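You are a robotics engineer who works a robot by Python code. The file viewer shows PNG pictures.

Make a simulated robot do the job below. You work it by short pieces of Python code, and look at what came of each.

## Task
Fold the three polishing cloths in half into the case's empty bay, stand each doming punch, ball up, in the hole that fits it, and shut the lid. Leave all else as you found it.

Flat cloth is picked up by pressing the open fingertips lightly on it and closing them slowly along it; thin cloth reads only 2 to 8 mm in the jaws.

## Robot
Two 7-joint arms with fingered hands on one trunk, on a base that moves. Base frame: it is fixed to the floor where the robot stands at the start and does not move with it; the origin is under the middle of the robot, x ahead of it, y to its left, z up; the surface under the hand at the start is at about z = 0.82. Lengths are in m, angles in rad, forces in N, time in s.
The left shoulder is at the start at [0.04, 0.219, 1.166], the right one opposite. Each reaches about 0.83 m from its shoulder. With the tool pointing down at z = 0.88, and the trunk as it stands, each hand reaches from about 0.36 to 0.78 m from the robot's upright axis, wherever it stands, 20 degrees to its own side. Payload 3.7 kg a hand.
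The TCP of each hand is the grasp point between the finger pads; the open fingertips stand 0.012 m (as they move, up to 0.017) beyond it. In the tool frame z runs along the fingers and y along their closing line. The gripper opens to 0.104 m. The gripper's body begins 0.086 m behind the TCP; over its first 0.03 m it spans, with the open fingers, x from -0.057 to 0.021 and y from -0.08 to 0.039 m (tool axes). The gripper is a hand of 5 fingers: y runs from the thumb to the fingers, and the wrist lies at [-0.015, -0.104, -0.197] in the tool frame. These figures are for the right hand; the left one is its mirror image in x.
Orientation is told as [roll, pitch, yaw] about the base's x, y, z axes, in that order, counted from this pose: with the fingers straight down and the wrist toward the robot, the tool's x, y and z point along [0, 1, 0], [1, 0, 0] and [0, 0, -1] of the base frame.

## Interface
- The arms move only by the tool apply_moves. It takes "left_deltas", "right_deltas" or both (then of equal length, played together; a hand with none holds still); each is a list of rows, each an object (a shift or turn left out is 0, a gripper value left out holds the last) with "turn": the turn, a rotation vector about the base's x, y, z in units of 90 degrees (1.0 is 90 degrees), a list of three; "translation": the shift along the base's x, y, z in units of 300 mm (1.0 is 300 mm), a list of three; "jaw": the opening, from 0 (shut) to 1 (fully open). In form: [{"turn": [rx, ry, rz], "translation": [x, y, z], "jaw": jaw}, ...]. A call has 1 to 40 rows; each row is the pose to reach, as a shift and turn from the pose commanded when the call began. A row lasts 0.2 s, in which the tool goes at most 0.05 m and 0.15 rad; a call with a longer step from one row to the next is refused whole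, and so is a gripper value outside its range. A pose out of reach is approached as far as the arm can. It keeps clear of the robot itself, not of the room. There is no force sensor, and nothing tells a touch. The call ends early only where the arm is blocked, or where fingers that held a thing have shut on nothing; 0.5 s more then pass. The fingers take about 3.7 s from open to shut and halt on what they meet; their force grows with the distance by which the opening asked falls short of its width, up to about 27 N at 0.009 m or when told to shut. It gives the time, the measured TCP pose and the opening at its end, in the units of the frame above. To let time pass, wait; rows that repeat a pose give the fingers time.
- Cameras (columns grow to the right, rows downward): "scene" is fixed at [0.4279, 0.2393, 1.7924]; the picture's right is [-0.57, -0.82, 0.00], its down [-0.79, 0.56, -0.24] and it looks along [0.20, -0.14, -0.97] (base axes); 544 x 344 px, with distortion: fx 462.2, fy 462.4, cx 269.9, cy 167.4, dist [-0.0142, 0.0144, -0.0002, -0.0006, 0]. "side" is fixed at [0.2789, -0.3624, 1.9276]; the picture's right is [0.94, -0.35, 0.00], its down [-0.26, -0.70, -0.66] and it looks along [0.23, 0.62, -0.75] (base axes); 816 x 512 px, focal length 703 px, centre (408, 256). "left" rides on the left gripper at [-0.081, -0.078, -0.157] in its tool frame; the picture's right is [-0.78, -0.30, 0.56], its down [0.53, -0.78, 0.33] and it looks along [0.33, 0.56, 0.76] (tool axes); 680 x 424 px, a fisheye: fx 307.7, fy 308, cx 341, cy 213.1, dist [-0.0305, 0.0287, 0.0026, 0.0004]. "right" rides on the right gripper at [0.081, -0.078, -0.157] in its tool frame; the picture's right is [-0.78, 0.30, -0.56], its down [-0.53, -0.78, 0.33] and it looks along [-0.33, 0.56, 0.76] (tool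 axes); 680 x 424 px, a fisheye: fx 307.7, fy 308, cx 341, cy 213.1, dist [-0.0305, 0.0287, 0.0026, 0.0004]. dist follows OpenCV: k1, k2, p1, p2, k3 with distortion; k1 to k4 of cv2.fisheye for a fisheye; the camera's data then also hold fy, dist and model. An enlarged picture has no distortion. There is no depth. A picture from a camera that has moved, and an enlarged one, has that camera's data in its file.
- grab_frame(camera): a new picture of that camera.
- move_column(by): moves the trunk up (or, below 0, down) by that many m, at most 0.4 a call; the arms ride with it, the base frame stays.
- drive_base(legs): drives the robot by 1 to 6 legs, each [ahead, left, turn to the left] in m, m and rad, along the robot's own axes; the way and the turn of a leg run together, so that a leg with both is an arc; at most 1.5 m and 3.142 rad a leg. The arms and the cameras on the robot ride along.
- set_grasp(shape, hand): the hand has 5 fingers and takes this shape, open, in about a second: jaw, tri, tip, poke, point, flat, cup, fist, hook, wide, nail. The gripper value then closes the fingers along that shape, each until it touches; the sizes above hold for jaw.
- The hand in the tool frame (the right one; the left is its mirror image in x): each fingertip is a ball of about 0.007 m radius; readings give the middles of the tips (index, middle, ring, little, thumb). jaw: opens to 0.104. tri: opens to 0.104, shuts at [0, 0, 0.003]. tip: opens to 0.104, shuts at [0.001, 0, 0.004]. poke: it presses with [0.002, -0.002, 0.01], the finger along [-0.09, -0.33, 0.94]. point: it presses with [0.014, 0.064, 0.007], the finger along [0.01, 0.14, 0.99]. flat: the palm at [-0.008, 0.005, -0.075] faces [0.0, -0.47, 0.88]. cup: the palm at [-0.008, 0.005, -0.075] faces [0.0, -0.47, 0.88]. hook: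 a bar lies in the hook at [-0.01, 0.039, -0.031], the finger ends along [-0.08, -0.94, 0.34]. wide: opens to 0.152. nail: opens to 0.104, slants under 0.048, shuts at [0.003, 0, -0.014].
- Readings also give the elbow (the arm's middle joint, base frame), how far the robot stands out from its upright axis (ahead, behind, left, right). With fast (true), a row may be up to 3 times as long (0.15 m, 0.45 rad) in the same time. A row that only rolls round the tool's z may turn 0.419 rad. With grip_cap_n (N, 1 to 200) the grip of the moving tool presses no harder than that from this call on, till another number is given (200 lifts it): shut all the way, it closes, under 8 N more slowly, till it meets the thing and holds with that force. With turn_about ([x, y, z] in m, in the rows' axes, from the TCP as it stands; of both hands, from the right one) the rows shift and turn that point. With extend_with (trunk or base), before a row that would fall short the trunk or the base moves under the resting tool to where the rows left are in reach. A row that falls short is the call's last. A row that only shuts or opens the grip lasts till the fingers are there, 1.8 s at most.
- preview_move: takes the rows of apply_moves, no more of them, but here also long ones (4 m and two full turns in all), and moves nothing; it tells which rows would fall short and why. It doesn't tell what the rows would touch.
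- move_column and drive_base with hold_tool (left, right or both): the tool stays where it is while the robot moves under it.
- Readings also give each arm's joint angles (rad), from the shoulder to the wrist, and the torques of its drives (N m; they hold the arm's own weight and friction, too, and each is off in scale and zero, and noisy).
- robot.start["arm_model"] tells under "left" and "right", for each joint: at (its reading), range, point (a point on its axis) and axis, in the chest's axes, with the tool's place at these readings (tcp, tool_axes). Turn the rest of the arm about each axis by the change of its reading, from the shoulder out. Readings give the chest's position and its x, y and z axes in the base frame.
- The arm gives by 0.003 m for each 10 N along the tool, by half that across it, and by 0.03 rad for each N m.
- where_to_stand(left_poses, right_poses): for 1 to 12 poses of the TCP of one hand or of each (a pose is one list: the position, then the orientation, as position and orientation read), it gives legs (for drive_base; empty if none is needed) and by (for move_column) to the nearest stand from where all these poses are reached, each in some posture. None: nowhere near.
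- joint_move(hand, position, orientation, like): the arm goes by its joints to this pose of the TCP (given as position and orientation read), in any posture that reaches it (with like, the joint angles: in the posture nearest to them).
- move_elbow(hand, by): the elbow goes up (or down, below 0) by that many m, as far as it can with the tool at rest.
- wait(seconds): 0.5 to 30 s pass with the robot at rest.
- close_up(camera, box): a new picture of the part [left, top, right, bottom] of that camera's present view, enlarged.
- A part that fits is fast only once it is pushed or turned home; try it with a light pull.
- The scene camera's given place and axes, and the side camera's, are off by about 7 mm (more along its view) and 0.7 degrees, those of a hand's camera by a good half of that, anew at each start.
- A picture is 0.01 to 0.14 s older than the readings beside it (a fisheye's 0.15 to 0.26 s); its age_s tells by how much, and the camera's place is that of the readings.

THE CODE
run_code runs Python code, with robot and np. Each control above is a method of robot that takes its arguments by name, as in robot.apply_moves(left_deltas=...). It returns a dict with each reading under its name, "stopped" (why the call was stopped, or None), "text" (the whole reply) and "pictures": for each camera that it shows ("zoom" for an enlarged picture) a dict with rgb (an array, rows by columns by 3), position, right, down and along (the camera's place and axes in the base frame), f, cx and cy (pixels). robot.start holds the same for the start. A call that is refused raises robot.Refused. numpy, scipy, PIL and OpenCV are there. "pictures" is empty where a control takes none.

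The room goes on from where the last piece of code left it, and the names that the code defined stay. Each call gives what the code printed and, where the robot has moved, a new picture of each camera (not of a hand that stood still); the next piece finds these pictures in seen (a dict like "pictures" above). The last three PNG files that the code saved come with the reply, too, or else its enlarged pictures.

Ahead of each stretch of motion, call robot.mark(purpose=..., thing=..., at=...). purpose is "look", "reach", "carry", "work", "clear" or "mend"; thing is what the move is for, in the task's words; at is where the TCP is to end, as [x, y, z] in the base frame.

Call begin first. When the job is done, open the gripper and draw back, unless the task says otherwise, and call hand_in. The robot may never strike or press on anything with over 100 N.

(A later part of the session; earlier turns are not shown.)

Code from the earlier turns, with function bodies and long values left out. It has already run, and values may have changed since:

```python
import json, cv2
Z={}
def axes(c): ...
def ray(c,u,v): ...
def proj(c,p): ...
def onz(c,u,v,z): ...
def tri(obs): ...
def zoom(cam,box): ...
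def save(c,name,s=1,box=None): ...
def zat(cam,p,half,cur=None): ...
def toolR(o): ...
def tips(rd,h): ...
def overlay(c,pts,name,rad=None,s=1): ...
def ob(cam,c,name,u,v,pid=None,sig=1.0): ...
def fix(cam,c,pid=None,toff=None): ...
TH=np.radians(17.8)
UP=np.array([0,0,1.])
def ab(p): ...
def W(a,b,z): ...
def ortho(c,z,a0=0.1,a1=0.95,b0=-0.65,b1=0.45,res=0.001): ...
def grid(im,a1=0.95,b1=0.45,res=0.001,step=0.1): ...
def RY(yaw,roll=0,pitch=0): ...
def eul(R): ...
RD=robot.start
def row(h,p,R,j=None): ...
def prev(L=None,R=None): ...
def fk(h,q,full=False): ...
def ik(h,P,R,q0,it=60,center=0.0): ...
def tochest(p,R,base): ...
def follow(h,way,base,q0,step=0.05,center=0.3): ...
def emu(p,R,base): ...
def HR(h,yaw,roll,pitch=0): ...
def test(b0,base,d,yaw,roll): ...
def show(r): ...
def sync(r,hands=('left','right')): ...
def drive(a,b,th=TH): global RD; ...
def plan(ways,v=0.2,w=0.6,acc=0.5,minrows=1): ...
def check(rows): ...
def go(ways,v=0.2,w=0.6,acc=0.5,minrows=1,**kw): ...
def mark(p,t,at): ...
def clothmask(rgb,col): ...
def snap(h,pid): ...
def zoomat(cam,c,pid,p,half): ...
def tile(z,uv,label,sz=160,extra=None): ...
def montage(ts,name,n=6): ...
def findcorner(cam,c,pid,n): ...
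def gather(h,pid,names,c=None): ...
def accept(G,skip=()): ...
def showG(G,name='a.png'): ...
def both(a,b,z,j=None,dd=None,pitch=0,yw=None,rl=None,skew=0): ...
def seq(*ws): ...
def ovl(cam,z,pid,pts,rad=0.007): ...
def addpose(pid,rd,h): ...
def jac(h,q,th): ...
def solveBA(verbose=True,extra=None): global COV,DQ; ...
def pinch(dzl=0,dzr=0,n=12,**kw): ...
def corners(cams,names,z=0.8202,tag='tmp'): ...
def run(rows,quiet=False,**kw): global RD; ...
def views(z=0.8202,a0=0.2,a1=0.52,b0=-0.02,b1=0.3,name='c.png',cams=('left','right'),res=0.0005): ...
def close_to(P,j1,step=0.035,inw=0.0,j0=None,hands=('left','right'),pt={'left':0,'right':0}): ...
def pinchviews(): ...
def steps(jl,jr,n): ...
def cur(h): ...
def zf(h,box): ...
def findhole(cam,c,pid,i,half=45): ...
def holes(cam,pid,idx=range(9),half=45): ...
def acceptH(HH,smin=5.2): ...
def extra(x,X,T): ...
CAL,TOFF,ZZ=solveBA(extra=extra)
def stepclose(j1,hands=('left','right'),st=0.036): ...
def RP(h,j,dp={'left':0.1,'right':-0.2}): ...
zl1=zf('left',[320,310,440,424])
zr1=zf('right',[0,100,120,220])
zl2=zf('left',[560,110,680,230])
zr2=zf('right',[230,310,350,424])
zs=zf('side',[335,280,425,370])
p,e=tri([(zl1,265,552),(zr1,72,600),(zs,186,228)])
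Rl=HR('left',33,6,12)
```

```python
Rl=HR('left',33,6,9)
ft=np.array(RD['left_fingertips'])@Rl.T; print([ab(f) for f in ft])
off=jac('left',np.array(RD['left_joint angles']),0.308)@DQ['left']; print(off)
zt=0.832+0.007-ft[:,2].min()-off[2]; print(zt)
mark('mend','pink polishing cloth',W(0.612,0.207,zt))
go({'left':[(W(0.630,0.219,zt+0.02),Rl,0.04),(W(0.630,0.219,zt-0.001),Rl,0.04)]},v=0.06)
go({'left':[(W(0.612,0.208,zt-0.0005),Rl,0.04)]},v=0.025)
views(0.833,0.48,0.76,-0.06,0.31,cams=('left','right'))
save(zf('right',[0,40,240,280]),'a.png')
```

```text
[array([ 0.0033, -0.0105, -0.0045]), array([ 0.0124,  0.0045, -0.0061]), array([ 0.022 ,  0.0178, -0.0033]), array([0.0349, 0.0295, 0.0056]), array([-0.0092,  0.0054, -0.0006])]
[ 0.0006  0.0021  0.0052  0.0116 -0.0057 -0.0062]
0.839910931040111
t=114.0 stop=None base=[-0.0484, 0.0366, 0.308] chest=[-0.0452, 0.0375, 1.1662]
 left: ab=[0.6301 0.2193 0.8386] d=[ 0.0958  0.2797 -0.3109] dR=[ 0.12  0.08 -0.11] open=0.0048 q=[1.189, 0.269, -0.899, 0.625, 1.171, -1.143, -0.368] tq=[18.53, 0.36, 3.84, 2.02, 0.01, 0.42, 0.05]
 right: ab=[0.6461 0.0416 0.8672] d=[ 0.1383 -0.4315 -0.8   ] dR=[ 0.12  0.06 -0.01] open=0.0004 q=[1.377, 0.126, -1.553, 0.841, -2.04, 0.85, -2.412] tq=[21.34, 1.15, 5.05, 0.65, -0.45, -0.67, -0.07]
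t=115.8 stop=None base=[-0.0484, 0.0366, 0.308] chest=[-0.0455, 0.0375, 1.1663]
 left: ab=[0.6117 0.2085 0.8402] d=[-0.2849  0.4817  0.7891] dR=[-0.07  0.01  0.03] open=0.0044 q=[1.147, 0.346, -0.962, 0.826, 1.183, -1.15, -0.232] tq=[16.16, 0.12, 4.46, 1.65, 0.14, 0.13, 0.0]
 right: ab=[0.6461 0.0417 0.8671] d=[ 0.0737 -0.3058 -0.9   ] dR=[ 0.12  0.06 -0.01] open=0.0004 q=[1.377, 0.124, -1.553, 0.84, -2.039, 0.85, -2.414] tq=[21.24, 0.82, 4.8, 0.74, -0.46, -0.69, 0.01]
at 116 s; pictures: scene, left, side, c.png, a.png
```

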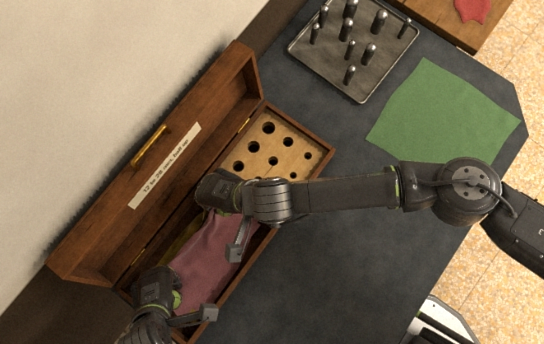

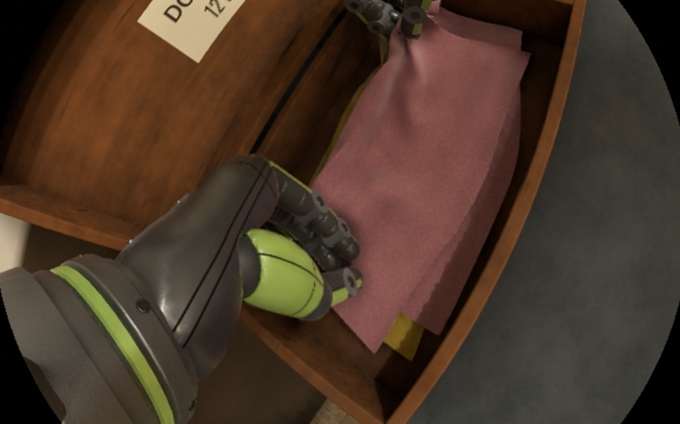

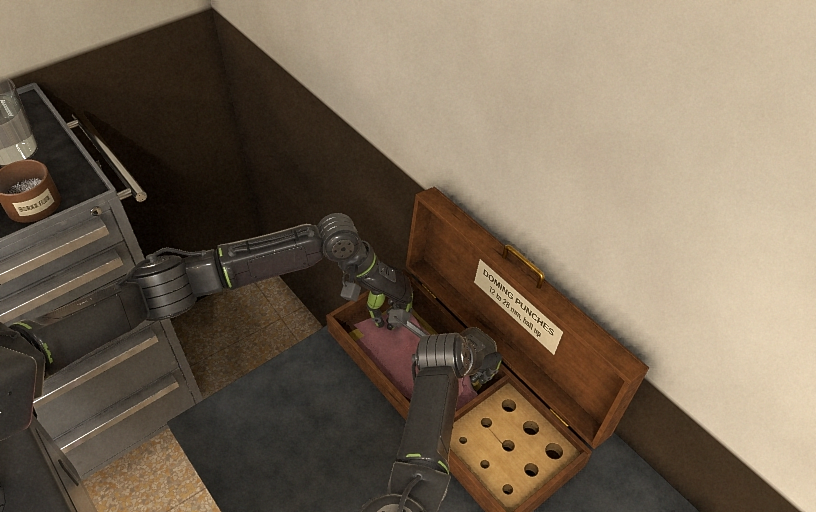

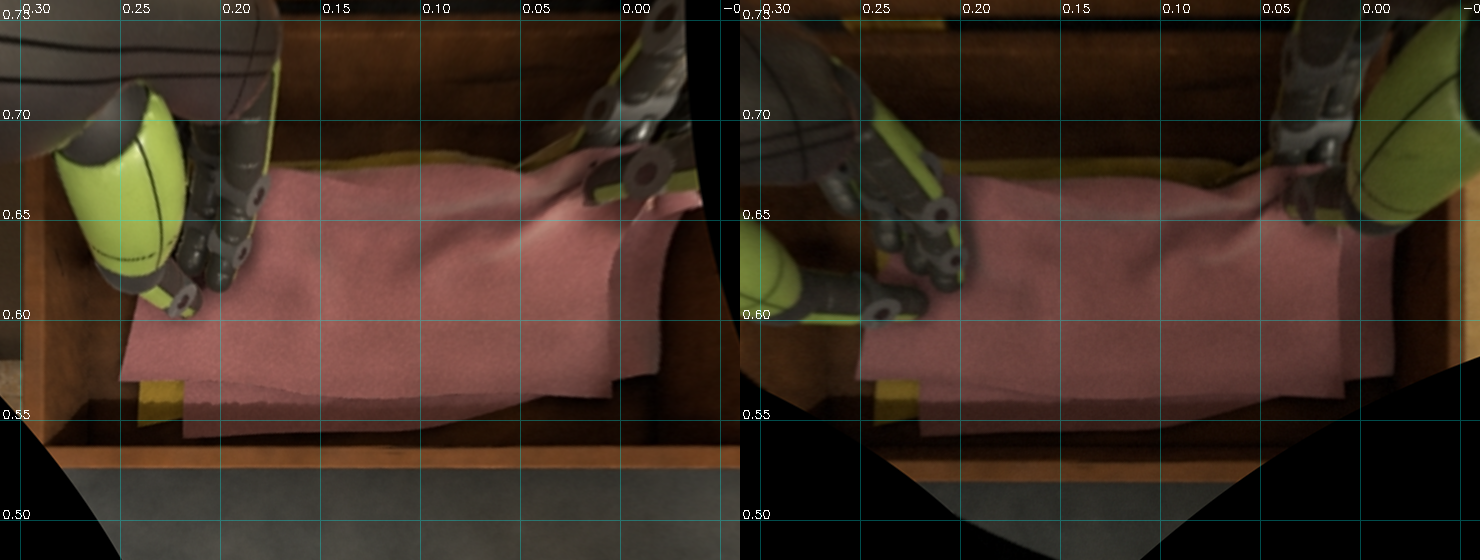

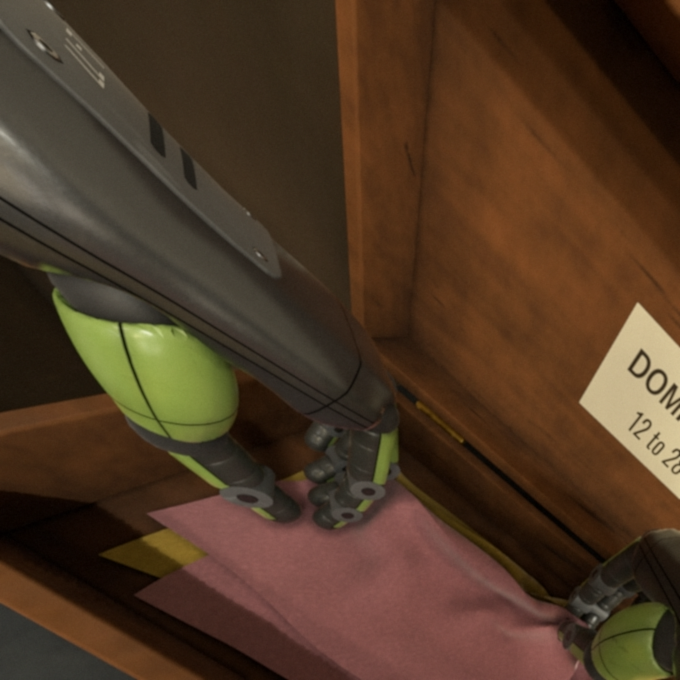

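```python
mark('mend','pink polishing cloth',W(0.635,0.221,zt))
go({'left':[(W(0.612,0.208,zt-0.001),Rl,0.04),(W(0.635,0.221,zt-0.001),Rl,0.04)]},v=0.025)
views(0.833,0.48,0.76,-0.06,0.31,cams=('left','right'),name='b.png')
go({'left':[(W(0.635,0.221,zt+0.0035),Rl,0.04),(W(0.618,0.211,zt+0.0030),Rl,0.04)]},v=0.025)
views(0.833,0.48,0.76,-0.06,0.31,cams=('left','right'))
```

```text
t=117.8 stop=None base=[-0.0484, 0.0366, 0.308] chest=[-0.0456, 0.0371, 1.1663]
 left: ab=[0.6346 0.2207 0.8388] d=[-0.3655 -0.3418 -0.1109] dR=[-0.23  0.3  -0.16] open=0.0052 q=[1.222, 0.244, -0.932, 0.534, 1.223, -1.126, -0.417] tq=[18.2, 0.39, 3.12, 1.31, -0.29, 0.62, -0.09]
 right: ab=[0.6459 0.0415 0.8674] d=[-0.0827 -0.4656 -0.6   ] dR=[ 0.12  0.06 -0.01] open=0.0004 q=[1.377, 0.124, -1.553, 0.84, -2.039, 0.85, -2.414] tq=[21.49, 1.81, 5.1, 1.01, -0.49, -0.69, -0.04]
t=119.8 stop=None base=[-0.0484, 0.0366, 0.308] chest=[-0.0451, 0.0377, 1.1663]
 left: ab=[0.6172 0.2112 0.8416] d=[-0.7811  0.2308 -1.3109] dR=[-0.23  0.3  -0.05] open=0.0048 q=[1.159, 0.326, -0.946, 0.775, 1.185, -1.155, -0.267] tq=[19.59, 0.51, 5.13, 1.99, -0.01, 0.59, 0.03]
 right: ab=[0.6463 0.0416 0.8671] d=[ 0.2641 -0.3669 -0.9   ] dR=[ 0.12  0.06 -0.01] open=0.0004 q=[1.377, 0.126, -1.553, 0.841, -2.04, 0.85, -2.412] tq=[21.45, 1.15, 4.94, 0.73, -0.44, -0.68, -0.06]
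at 120 s; pictures: scene, left, side, b.png, c.png
```

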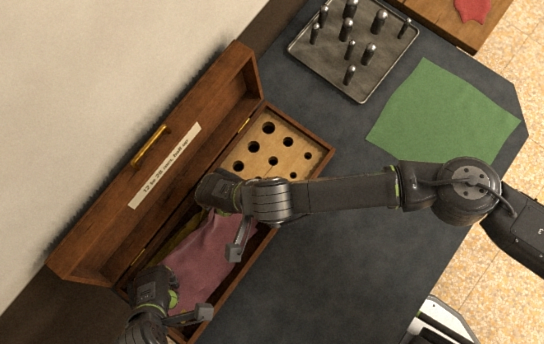

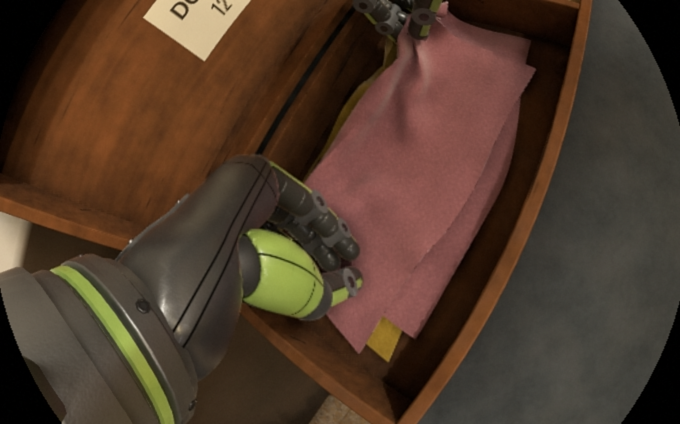

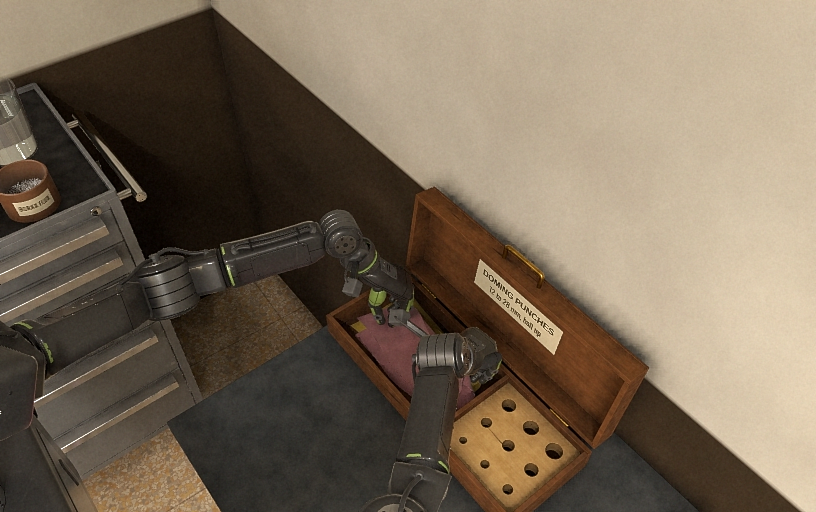

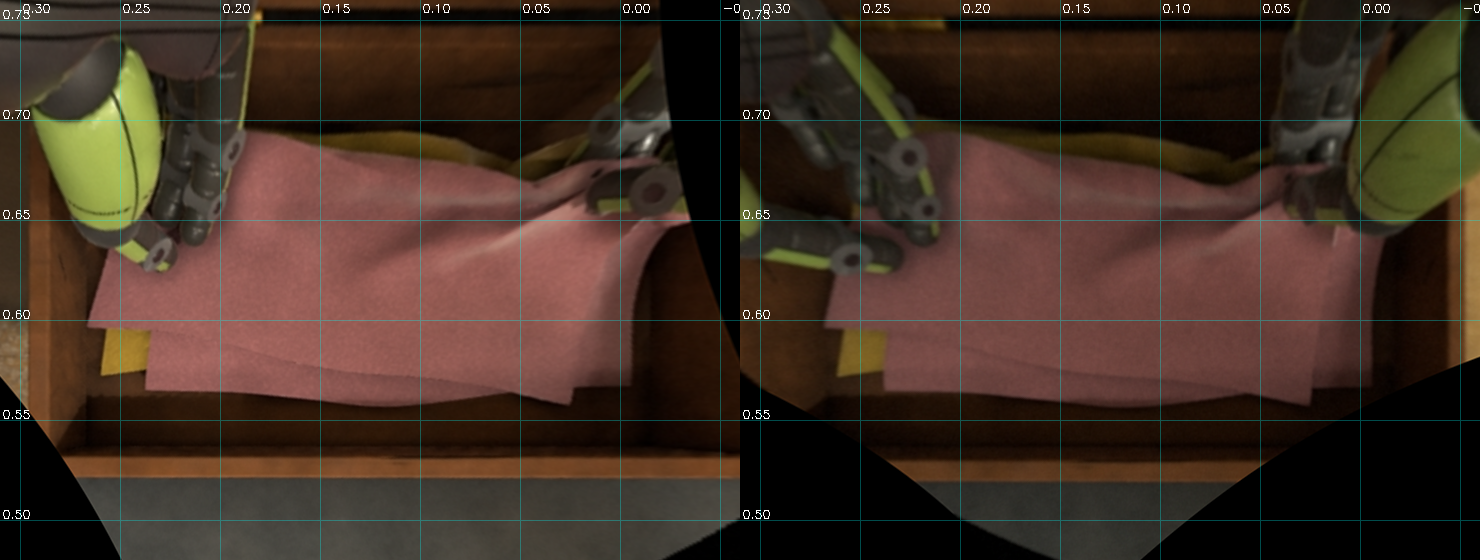

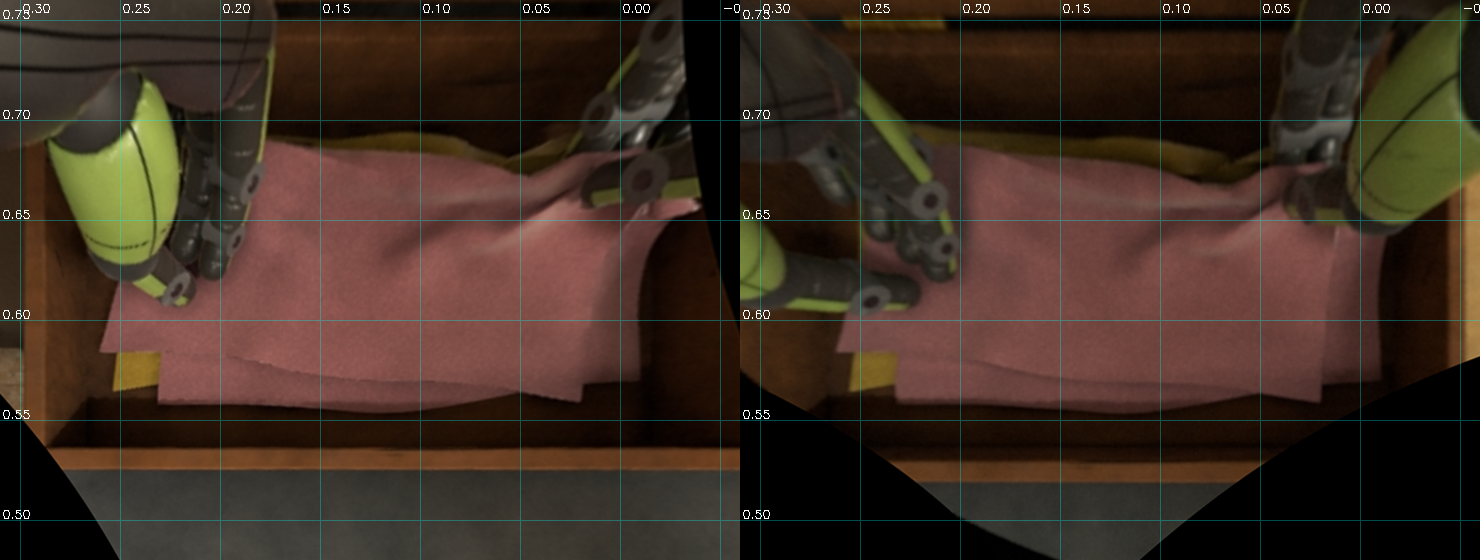

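```python
mark('mend','pink polishing cloth',W(0.599,0.196,zt+0.004))
go({'left':[(W(0.599,0.196,zt+0.0040),Rl,0.04)]},v=0.02)
views(0.833,0.48,0.76,-0.06,0.31,cams=('left','right'))
save(zf('right',[0,40,240,280]),'a.png')
```

```text
t=122.1 stop=None base=[-0.0484, 0.0366, 0.308] chest=[-0.0452, 0.0377, 1.1663]
 left: ab=[0.5988 0.1964 0.8429] d=[-0.2115  0.3527 -1.0109] dR=[-0.23  0.3   0.06] open=0.0044 q=[1.115, 0.372, -0.956, 0.942, 1.15, -1.175, -0.147] tq=[19.33, 0.54, 5.93, 2.07, -0.06, 0.61, 0.03]
 right: ab=[0.6462 0.0418 0.8671] d=[ 0.1995 -0.2411 -0.9   ] dR=[ 0.12  0.06 -0.01] open=0.0004 q=[1.377, 0.126, -1.553, 0.841, -2.04, 0.85, -2.414] tq=[21.47, 1.13, 4.72, 1.18, -0.51, -0.66, 0.01]
at 122 s; pictures: scene, left, side, c.png, a.png
```

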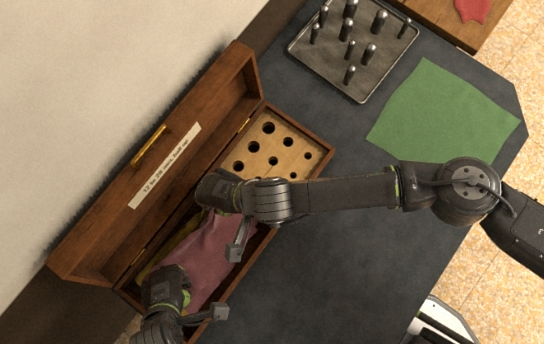

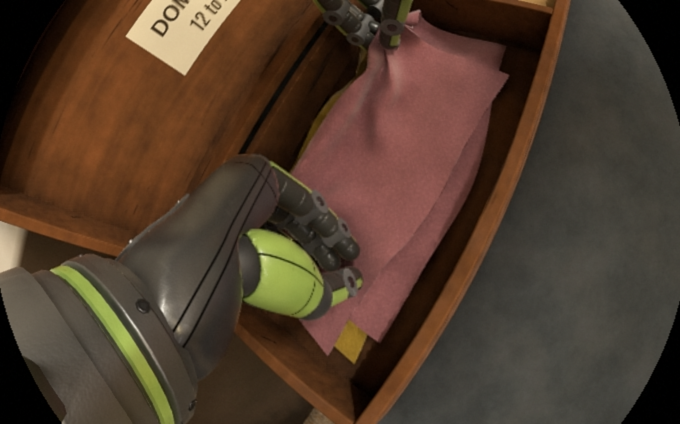

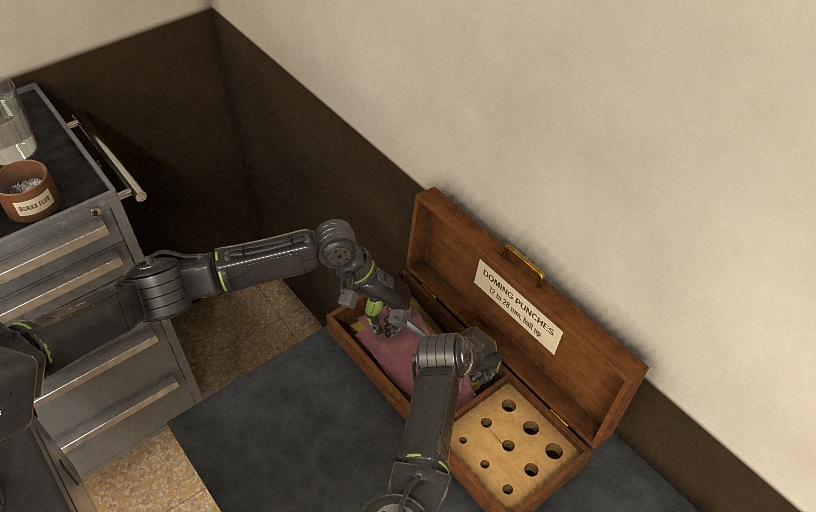

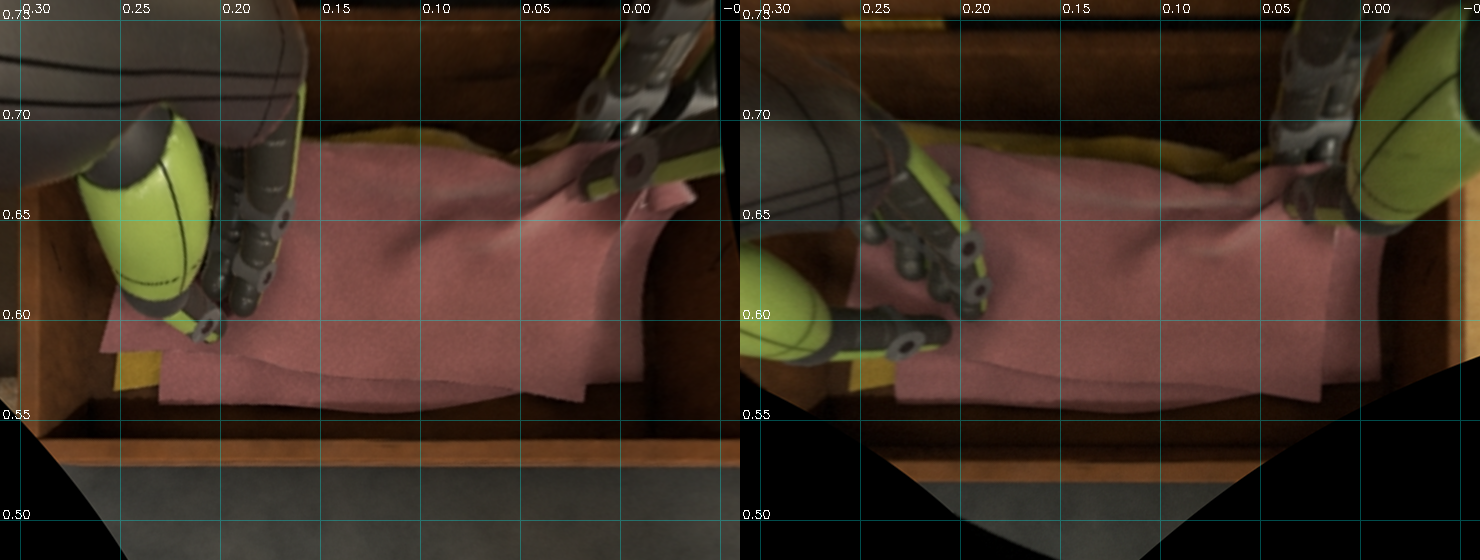

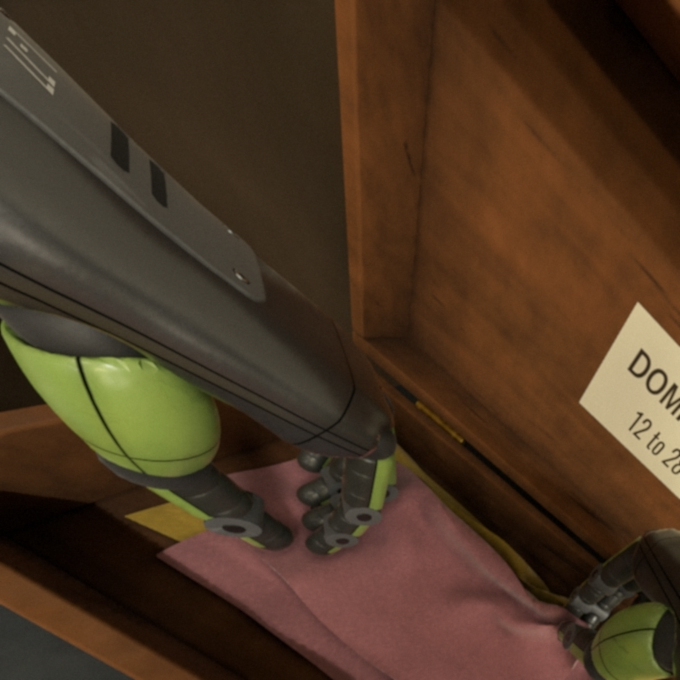

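```python
mark('mend','pink polishing cloth',W(0.612,0.205,zt+0.002))
go({'left':[(W(0.612,0.206,zt+0.016),Rl,0.04),(W(0.636,0.220,zt+0.016),Rl,0.04),(W(0.636,0.220,zt+0.0028),Rl,0.04)]},v=0.06,quiet=True)
go({'left':[(W(0.612,0.205,zt+0.0022),Rl,0.04)]},v=0.02)
views(0.833,0.48,0.76,-0.06,0.31,cams=('left','right'))
save(zf('right',[0,40,240,280]),'a.png')
```

```text
t=126.6 stop=None base=[-0.0484, 0.0366, 0.308] chest=[-0.0451, 0.0376, 1.1663]
 left: ab=[0.6113 0.2058 0.8409] d=[-0.7295  0.7887 -1.2109] dR=[-0.12  0.27 -0.07] open=0.0044 q=[1.138, 0.337, -0.932, 0.829, 1.157, -1.168, -0.23] tq=[18.78, 0.49, 5.47, 2.18, 0.03, 0.62, 0.04]
 right: ab=[0.6463 0.0416 0.8671] d=[ 0.2641 -0.3669 -0.9   ] dR=[ 0.12  0.06 -0.01] open=0.0004 q=[1.377, 0.126, -1.553, 0.841, -2.04, 0.85, -2.412] tq=[21.53, 1.15, 4.76, 1.3, -0.52, -0.64, 0.04]
at 127 s; pictures: scene, left, side, c.png, a.png
```

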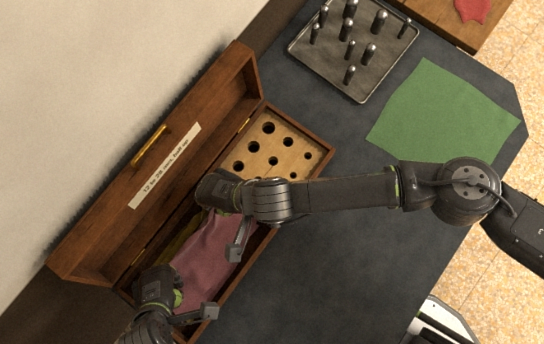

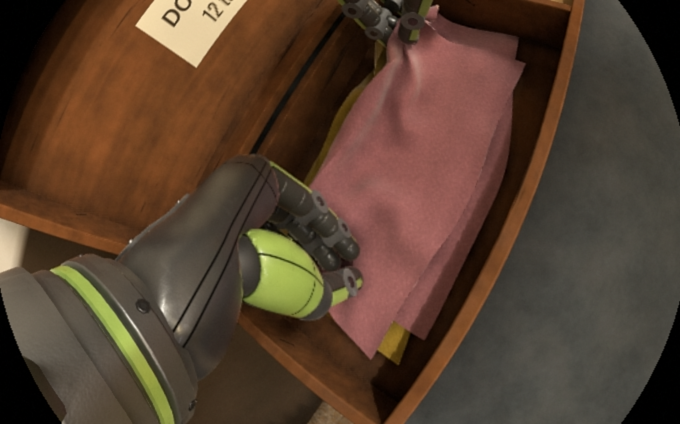

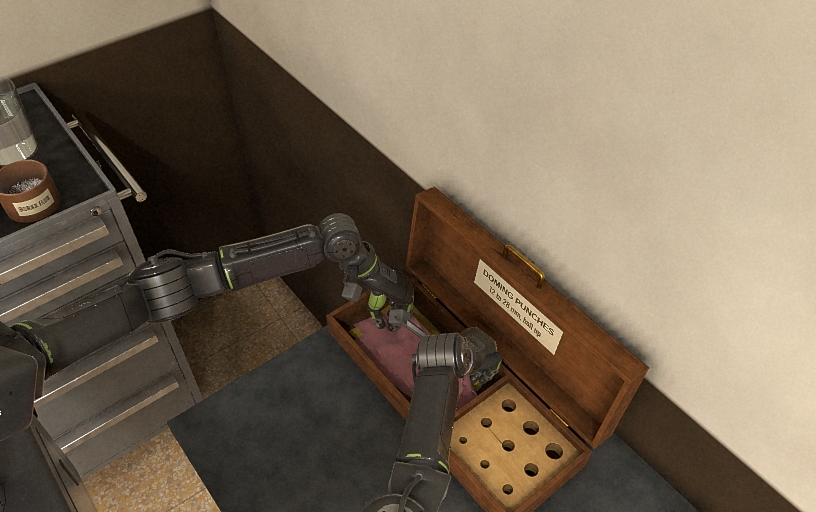

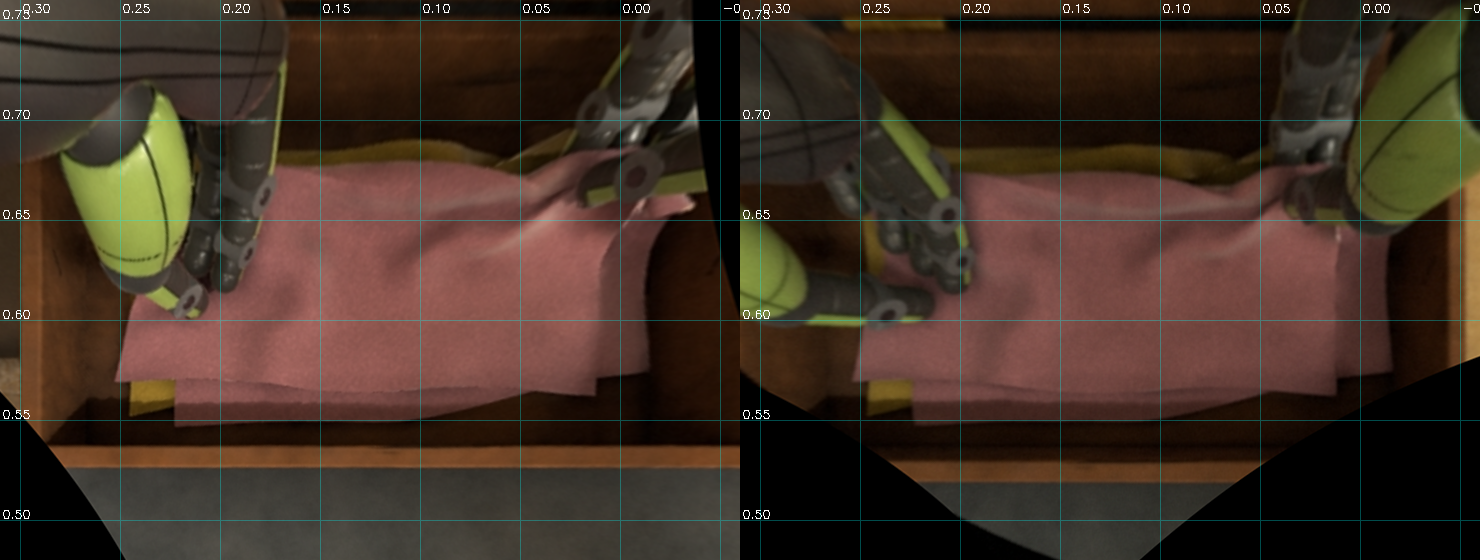

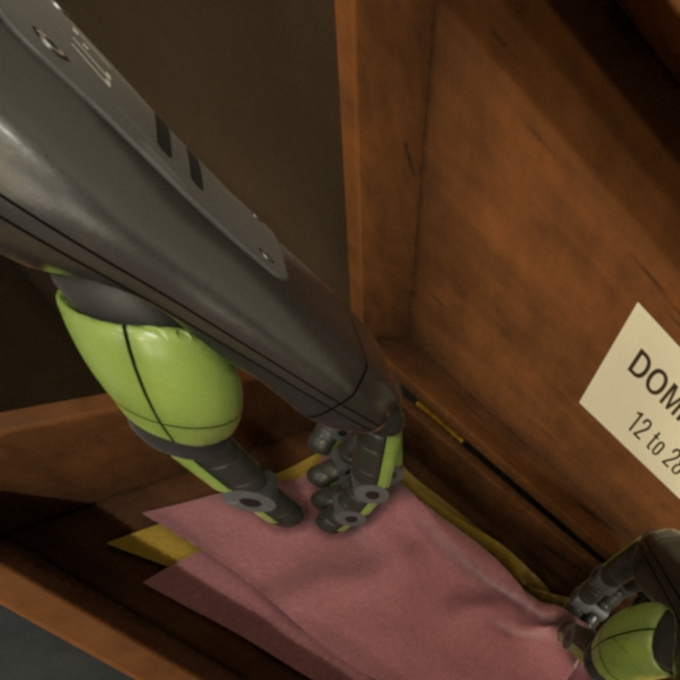

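```python
mark('clear','pink polishing cloth',W(0.58,0.11,0.965))
go({'left':[(W(0.612,0.207,0.868),Rl,0.06),(W(0.615,0.213,0.90),HR('left',26,6,6),0.2),(W(0.61,0.213,0.93),HR('left',18,6,3),0.33),(W(0.58,0.2,0.965),HR('left',11,5),0.45)],
    'right':[(W(0.645,0.042,0.865),None,0.16),(W(0.652,0.042,0.89),None,0.25),(W(0.655,0.04,0.918),None,0.33),(W(0.585,0.022,0.965),HR('right',11,5),0.45)]},v=0.09)
views(0.835,0.48,0.76,-0.06,0.31,cams=('left','right'))
Z['tray_a']=zf('scene',[300,0,370,60]); Z['tray_b']=zf('scene',[335,0,425,100])
save(Z['tray_a'],'a.png',2); save(Z['tray_b'],'b.png',2)
```

```text
t=130.0 stop=None base=[-0.0484, 0.0366, 0.308] chest=[-0.0455, 0.0374, 1.1663]
 left: ab=[0.5795 0.2002 0.9634] d=[-0.4506  0.2191 -1.6   ] dR=[-0.1  -0.01  0.19] open=0.0464 q=[1.152, 0.562, -0.922, 1.492, 0.895, -1.33, 0.562] tq=[17.92, 0.24, 7.64, 1.29, -0.38, 0.75, -0.03]
 right: ab=[0.5855 0.0214 0.964 ] d=[ 0.4837 -0.5529 -1.    ] dR=[ 0.19  0.1  -0.09] open=0.0452 q=[1.541, 0.367, -1.541, 1.356, -2.049, 1.087, -2.203] tq=[20.08, 1.31, 6.36, 0.02, -0.65, -0.56, -0.04]
at 130 s; pictures: scene, right, left, side, c.png, a.png, b.png
```

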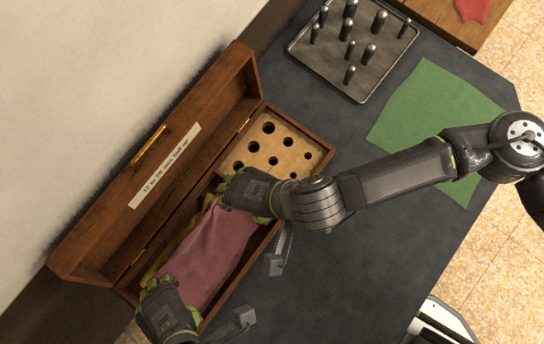

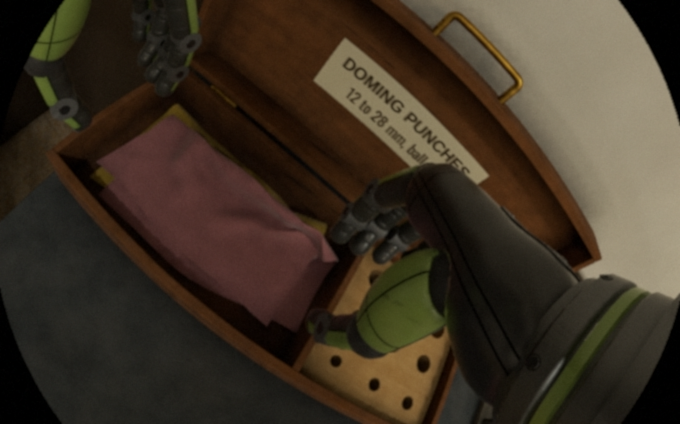

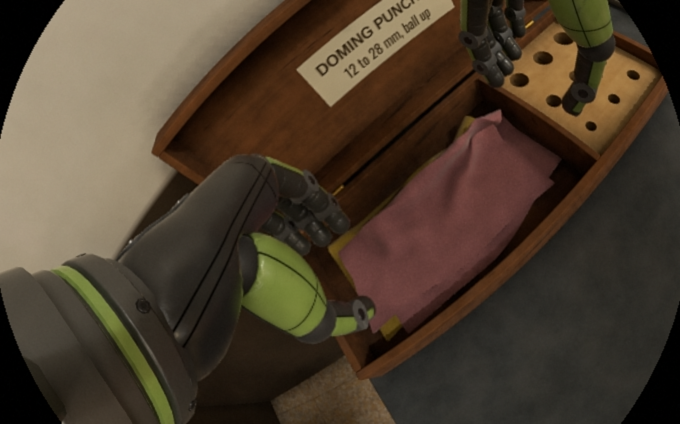

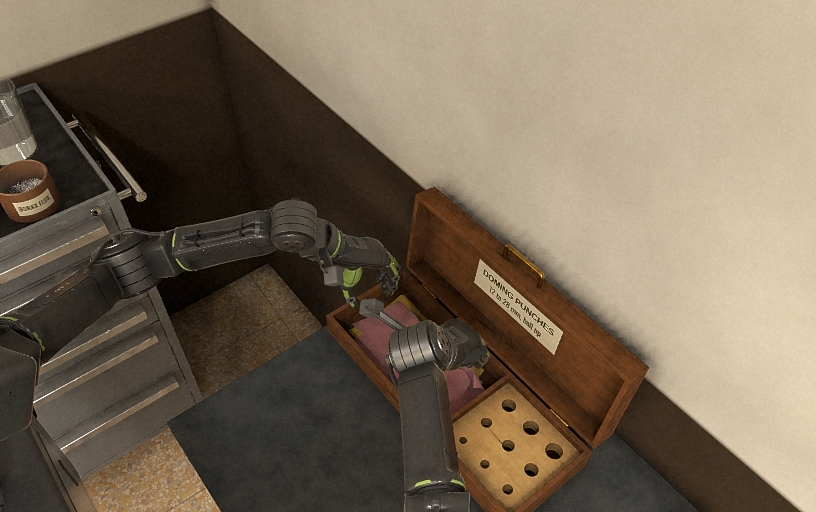

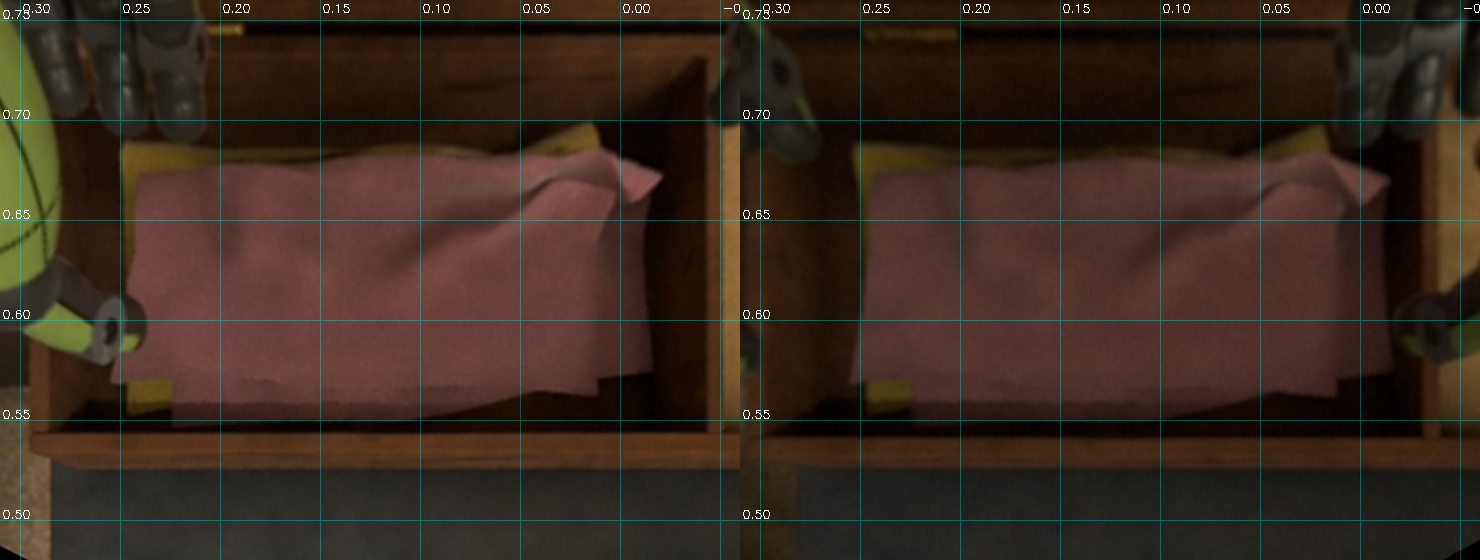

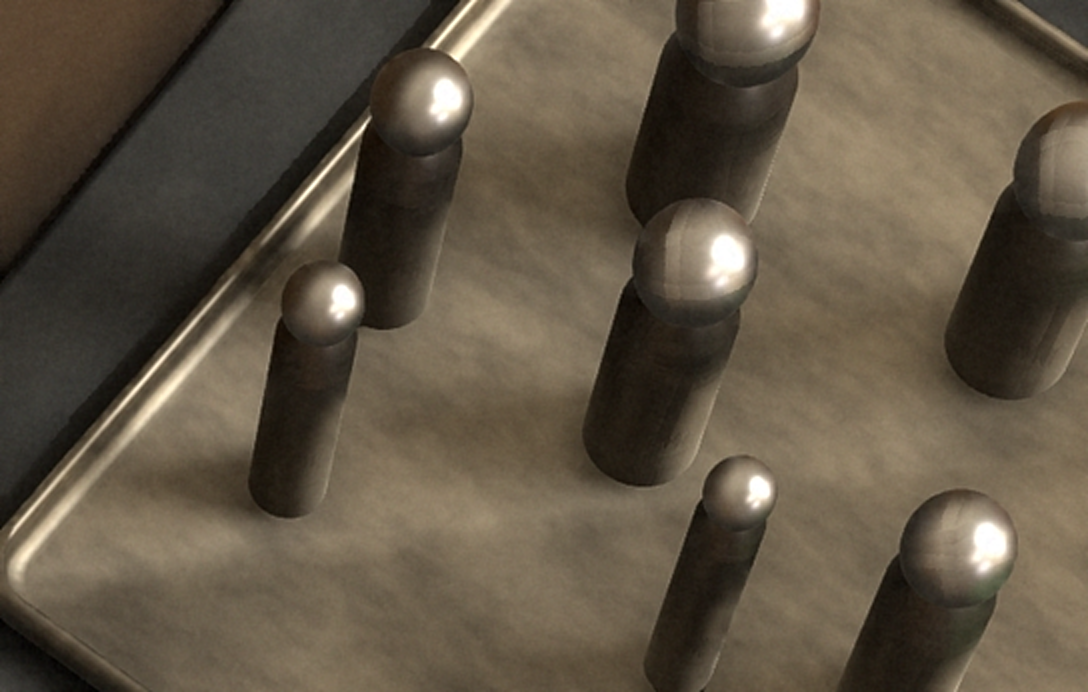

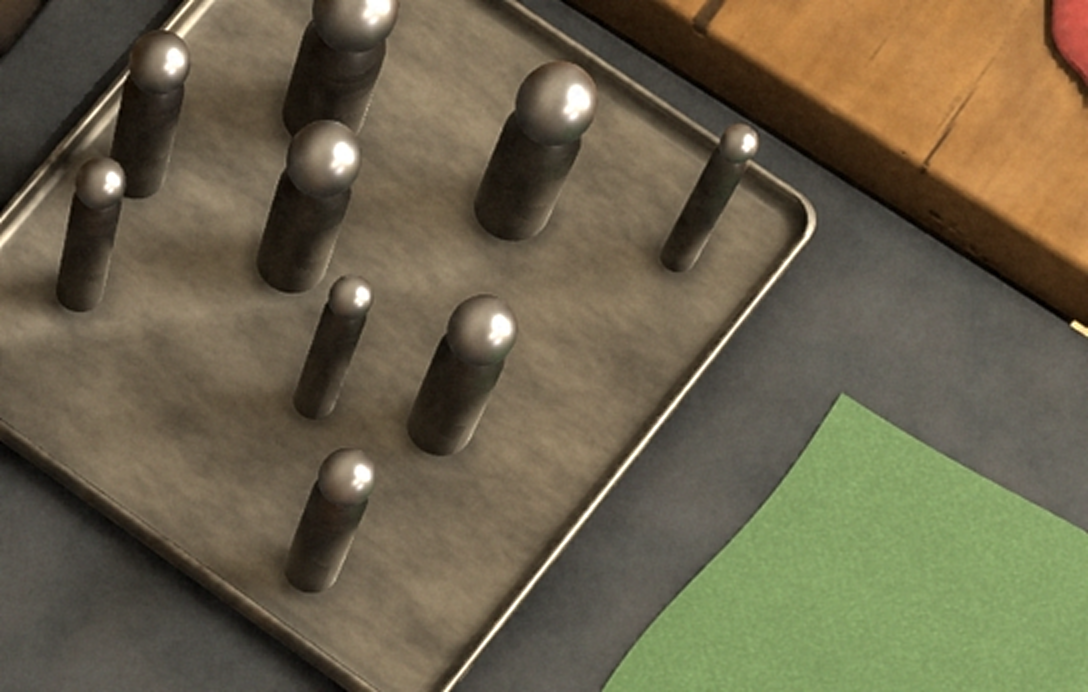

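```python
from scipy.ndimage import map_coordinates as mc
from scipy.optimize import minimize
def fitball(c,p0,r0,rng=0.004,fixr=False):
    "fit a sphere's outline in picture c; returns direction to centre and angular radius"
    g=cv2.GaussianBlur(c['rgb'].astype('f4'),(0,0),1.0); o=c['position']; d0=np.array(p0)-o; L=np.linalg.norm(d0); d0/=L
    e1=np.cross(d0,UP); e1/=np.linalg.norm(e1); e2=np.cross(d0,e1); th=np.linspace(0,2*np.pi,120,endpoint=False); M=axes(c)
    def pix(x,dr):
        P=d0*L+(x[0]+(x[2]+dr)*np.cos(th))[:,None]*e1+(x[1]+(x[2]+dr)*np.sin(th))[:,None]*e2; q=P@M.T
        return c['cy']+c['f']*q[:,1]/q[:,2],c['cx']+c['f']*q[:,0]/q[:,2]
    dr=1.2*L/c['f']
    def sc(x):
        x=[x[0],x[1],r0 if fixr else x[2]]; a=pix(x,dr); b=pix(x,-dr)
        e=np.sqrt(sum((mc(g[...,k],a,order=1,mode='nearest')-mc(g[...,k],b,order=1,mode='nearest'))**2 for k in range(3)))
        return -np.mean(np.sqrt(np.minimum(e,60)))
    best=min((sc([x,y,r0]),x,y) for x in np.arange(-rng,rng+1e-9,0.0004) for y in np.arange(-rng,rng+1e-9,0.0004))
    x0=np.array([best[1],best[2],r0]); s=minimize(sc,x0,method='Nelder-Mead',options=dict(initial_simplex=x0+np.r_[np.zeros((1,3)),np.eye(3)*0.0004],xatol=1e-5,fatol=1e-4))
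    x=s.x; 
    if fixr: x[2]=r0
    ctr=o+d0*L+x[0]*e1+x[1]*e2
    return dict(p=ctr,r=x[2],s=-s.fun,uv=proj(c,ctr),pix=pix(x,0),L=L)
PB={16:((99,182),(467,228)),20:((159,60),(565,331)),28:((355,10),(686,562)),24:((323,157),(585,484)),14:((349,297),(520,461)),22:((482,329),(557,629)),18:((346,475),(376,404)),26:((556,101),(748,779)),12:((738,144),None)}
zr4=fix('right',Z['tray_r4'],'r4'); PU={}
for d,(a,b) in PB.items():
    if b: p,e=tri([(Z['tray_b'],a[0]/2,a[1]/2),(zr4,b[0]/1.5,b[1]/1.5)])
    else: p,e=onz(Z['tray_b'],a[0]/2,a[1]/2,0.907),0
    f1=fitball(Z['tray_b'],p,d/2000,0.002); s=f"{d} {ab(p)} {e} top {p[2]+d/2000:.4f} dia scene {f1['r']*2000:.1f}"
    if b: f2=fitball(zr4,p,d/2000,0.002); s+=f" hand {f2['r']*2000:.1f}"
    print(s); PU[d]=p
for d,uv in {16:(79,290),24:(290,260),14:(314,399),22:(439,424),18:(311,566),26:(511,203),12:(678,254)}.items():
    print(d,'base',ab(onz(Z['tray_b'],uv[0]/2,uv[1]/2,0.823)))
```

```text
16 [ 0.7212 -0.4064  0.8902] [0.0002 0.0002] top 0.8982 dia scene 16.3 hand 15.1
20 [ 0.7315 -0.4546  0.8885] [0.0001 0.0001] top 0.8985 dia scene 17.6 hand 18.4
28 [ 0.692  -0.5105  0.8849] [0.0006 0.0006] top 0.8989 dia scene 27.6 hand 27.8
24 [ 0.67   -0.4589  0.8867] [0.0004 0.0004] top 0.8987 dia scene 20.9 hand 23.0
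14 [ 0.6348 -0.4203  0.8912] [0.0003 0.0003] top 0.8982 dia scene 11.6 hand 13.6
22 [ 0.5959 -0.4382  0.8875] [0.0001 0.0001] top 0.8985 dia scene 18.5 hand 22.0
18 [ 0.6017 -0.37    0.8895] [0. 0.] top 0.8985 dia scene 15.1 hand 17.7
26 [ 0.6218 -0.5211  0.8856] [0.0001 0.0001] top 0.8986 dia scene 25.7 hand 25.7
12 [ 0.5647 -0.5282  0.907 ] 0 top 0.9130 dia scene 7.3
16 base [ 0.7208 -0.4062  0.823 ]
24 base [ 0.6701 -0.4584  0.823 ]
14 base [ 0.6345 -0.4207  0.823 ]
22 base [ 0.5959 -0.4383  0.823 ]
18 base [ 0.6012 -0.3702  0.823 ]
26 base [ 0.6221 -0.5216  0.823 ]
12 base [ 0.5661 -0.5397  0.823 ]
at 130 s; pictures: none, as the robot has not moved
```

```python
PU[12]=W(0.566,-0.540,0.8925)
for d in PU: PU[d][2]=0.8985-d/2000
def bway(h,lst,dd=0.087,yw=11,rl=5):
    s=1 if h=='left' else -1
    return [(W(a,b+s*dd,z),HR(h,yw,rl)) for a,b,z in lst]
gl=[(0.45,-0.2,0.97),(0.367,-0.407,0.85),(0.367,-0.407,0.83),(0.39,-0.39,0.97),(0.46,0.11,0.98),(0.646,0.126,0.872)]
def evalbase(ba,bb,dth,verb=False):
    base=(*W(ba,bb,0)[:2],TH+np.radians(dth),1.166); out=[]
    for h in('left','right'):
        way=bway(h,gl)
        if h=='right': way+=[(W(0.6,-0.2,0.98),RY(0)),(PU[20],RY(-10)),(PU[28],RY(-10)),(PU[12],RY(-10)),(W(0.672,-0.061,0.9),RY(10)),(W(0.568,-0.167,0.9),RY(0))]
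        o=follow(h,way,base,RD[h+'_joint angles'],step=0.08)
        out.append((round(max(x[1] for x in o[1:]),3),[round(float(x[2]),2) for x in o[1:]]))
    return out
for ba in(-0.01,0.02):
    for bb in(-0.08,-0.12,-0.16):
        for dth in(-5,0,5): print(ba,bb,dth,evalbase(ba,bb,dth))
cl=cur('left'); save(zoom('side',[0,330,200,512]),'a.png'); save(zoom('scene',[400,250,544,344]),'b.png')
```

```text
-0.01 -0.08 -5 [(np.float64(0.0), [0.18, 0.18, 0.21, 0.25, 0.65]), (np.float64(0.085), [0.08, 0.1, 0.09, 0.31, 0.0, 0.26, 0.0, 0.0, 0.23, 0.19, 0.54])]
-0.01 -0.08 0 [(np.float64(0.0), [0.09, 0.09, 0.12, 0.32, 0.72]), (np.float64(0.016), [0.08, 0.11, 0.08, 0.24, 0.14, 0.42, 0.03, 0.0, 0.31, 0.39, 0.64])]
-0.01 -0.08 5 [(np.float64(0.0), [0.01, 0.01, 0.03, 0.28, 0.8]), (np.float64(0.0), [0.07, 0.13, 0.06, 0.17, 0.34, 0.57, 0.08, 0.13, 0.36, 0.56, 0.61])]
-0.01 -0.12 -5 [(np.float64(0.0), [0.3, 0.3, 0.33, 0.23, 0.71]), (np.float64(0.068), [0.34, 0.38, 0.28, 0.29, 0.0, 0.09, 0.0, 0.03, 0.41, 0.0, 0.42])]
-0.01 -0.12 0 [(np.float64(0.0), [0.22, 0.22, 0.24, 0.3, 0.78]), (np.float64(0.056), [0.29, 0.42, 0.28, 0.22, 0.0, 0.28, 0.0, 0.22, 0.48, 0.24, 0.56])]
-0.01 -0.12 5 [(np.float64(0.0), [0.14, 0.14, 0.16, 0.38, 0.83]), (np.float64(0.0), [0.23, 0.4, 0.26, 0.15, 0.14, 0.43, 0.28, 0.32, 0.53, 0.43, 0.62])]
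-0.01 -0.16 -5 [(np.float64(0.0), [0.37, 0.43, 0.36, 0.21, 0.78]), (np.float64(1.017), [0.31, 0.41, 0.33, 0.18, 0.0, 0.0, 0.0, 0.0, 0.0, 0.0, 0.0])]
-0.01 -0.16 0 [(np.float64(0.0), [0.34, 0.35, 0.37, 0.28, 0.85]), (np.float64(0.133), [0.24, 0.36, 0.27, 0.2, 0.0, 0.09, 0.24, 0.39, 0.63, 0.01, 0.44])]
-0.01 -0.16 5 [(np.float64(0.0), [0.27, 0.27, 0.28, 0.35, 0.7]), (np.float64(0.022), [0.18, 0.31, 0.22, 0.13, 0.04, 0.28, 0.43, 0.48, 0.68, 0.27, 0.58])]
0.02 -0.08 -5 [(np.float64(0.0), [0.15, 0.15, 0.18, 0.14, 0.53]), (np.float64(0.007), [0.08, 0.11, 0.09, 0.2, 0.1, 0.35, 0.0, 0.1, 0.36, 0.34, 0.6])]
0.02 -0.08 0 [(np.float64(0.0), [0.07, 0.08, 0.1, 0.21, 0.6]), (np.float64(0.0), [0.08, 0.14, 0.08, 0.13, 0.27, 0.49, 0.22, 0.22, 0.41, 0.49, 0.59])]
0.02 -0.08 5 [(np.float64(0.001), [0.0, 0.01, 0.02, 0.27, 0.67]), (np.float64(0.0), [0.07, 0.2, 0.02, 0.06, 0.42, 0.62, 0.33, 0.3, 0.45, 0.64, 0.56])]
0.02 -0.12 -5 [(np.float64(0.0), [0.27, 0.27, 0.3, 0.12, 0.59]), (np.float64(0.078), [0.25, 0.41, 0.28, 0.17, 0.0, 0.21, 0.22, 0.3, 0.53, 0.2, 0.49])]
0.02 -0.12 0 [(np.float64(0.0), [0.2, 0.2, 0.22, 0.19, 0.66]), (np.float64(0.0), [0.18, 0.36, 0.26, 0.11, 0.1, 0.36, 0.38, 0.4, 0.58, 0.37, 0.6])]
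0.02 -0.12 5 [(np.float64(0.0), [0.12, 0.13, 0.15, 0.26, 0.73]), (np.float64(0.0), [0.12, 0.33, 0.22, 0.04, 0.27, 0.5, 0.49, 0.47, 0.61, 0.52, 0.58])]
0.02 -0.16 -5 [(np.float64(0.0), [0.29, 0.39, 0.36, 0.1, 0.67]), (np.float64(0.969), [0.21, 0.32, 0.23, 0.16, 0.0, 0.0, 0.0, 0.0, 0.0, 0.0, 0.0])]
0.02 -0.16 0 [(np.float64(0.0), [0.32, 0.32, 0.35, 0.17, 0.73]), (np.float64(1.003), [0.14, 0.27, 0.18, 0.09, 0.0, 0.0, 0.0, 0.0, 0.0, 0.0, 0.0])]
0.02 -0.16 5 [(np.float64(0.0), [0.25, 0.25, 0.27, 0.24, 0.8]), (np.float64(0.0), [0.08, 0.23, 0.13, 0.02, 0.07, 0.36, 0.62, 0.62, 0.7, 0.38, 0.6])]
at 130 s; pictures: a.png, b.png
```

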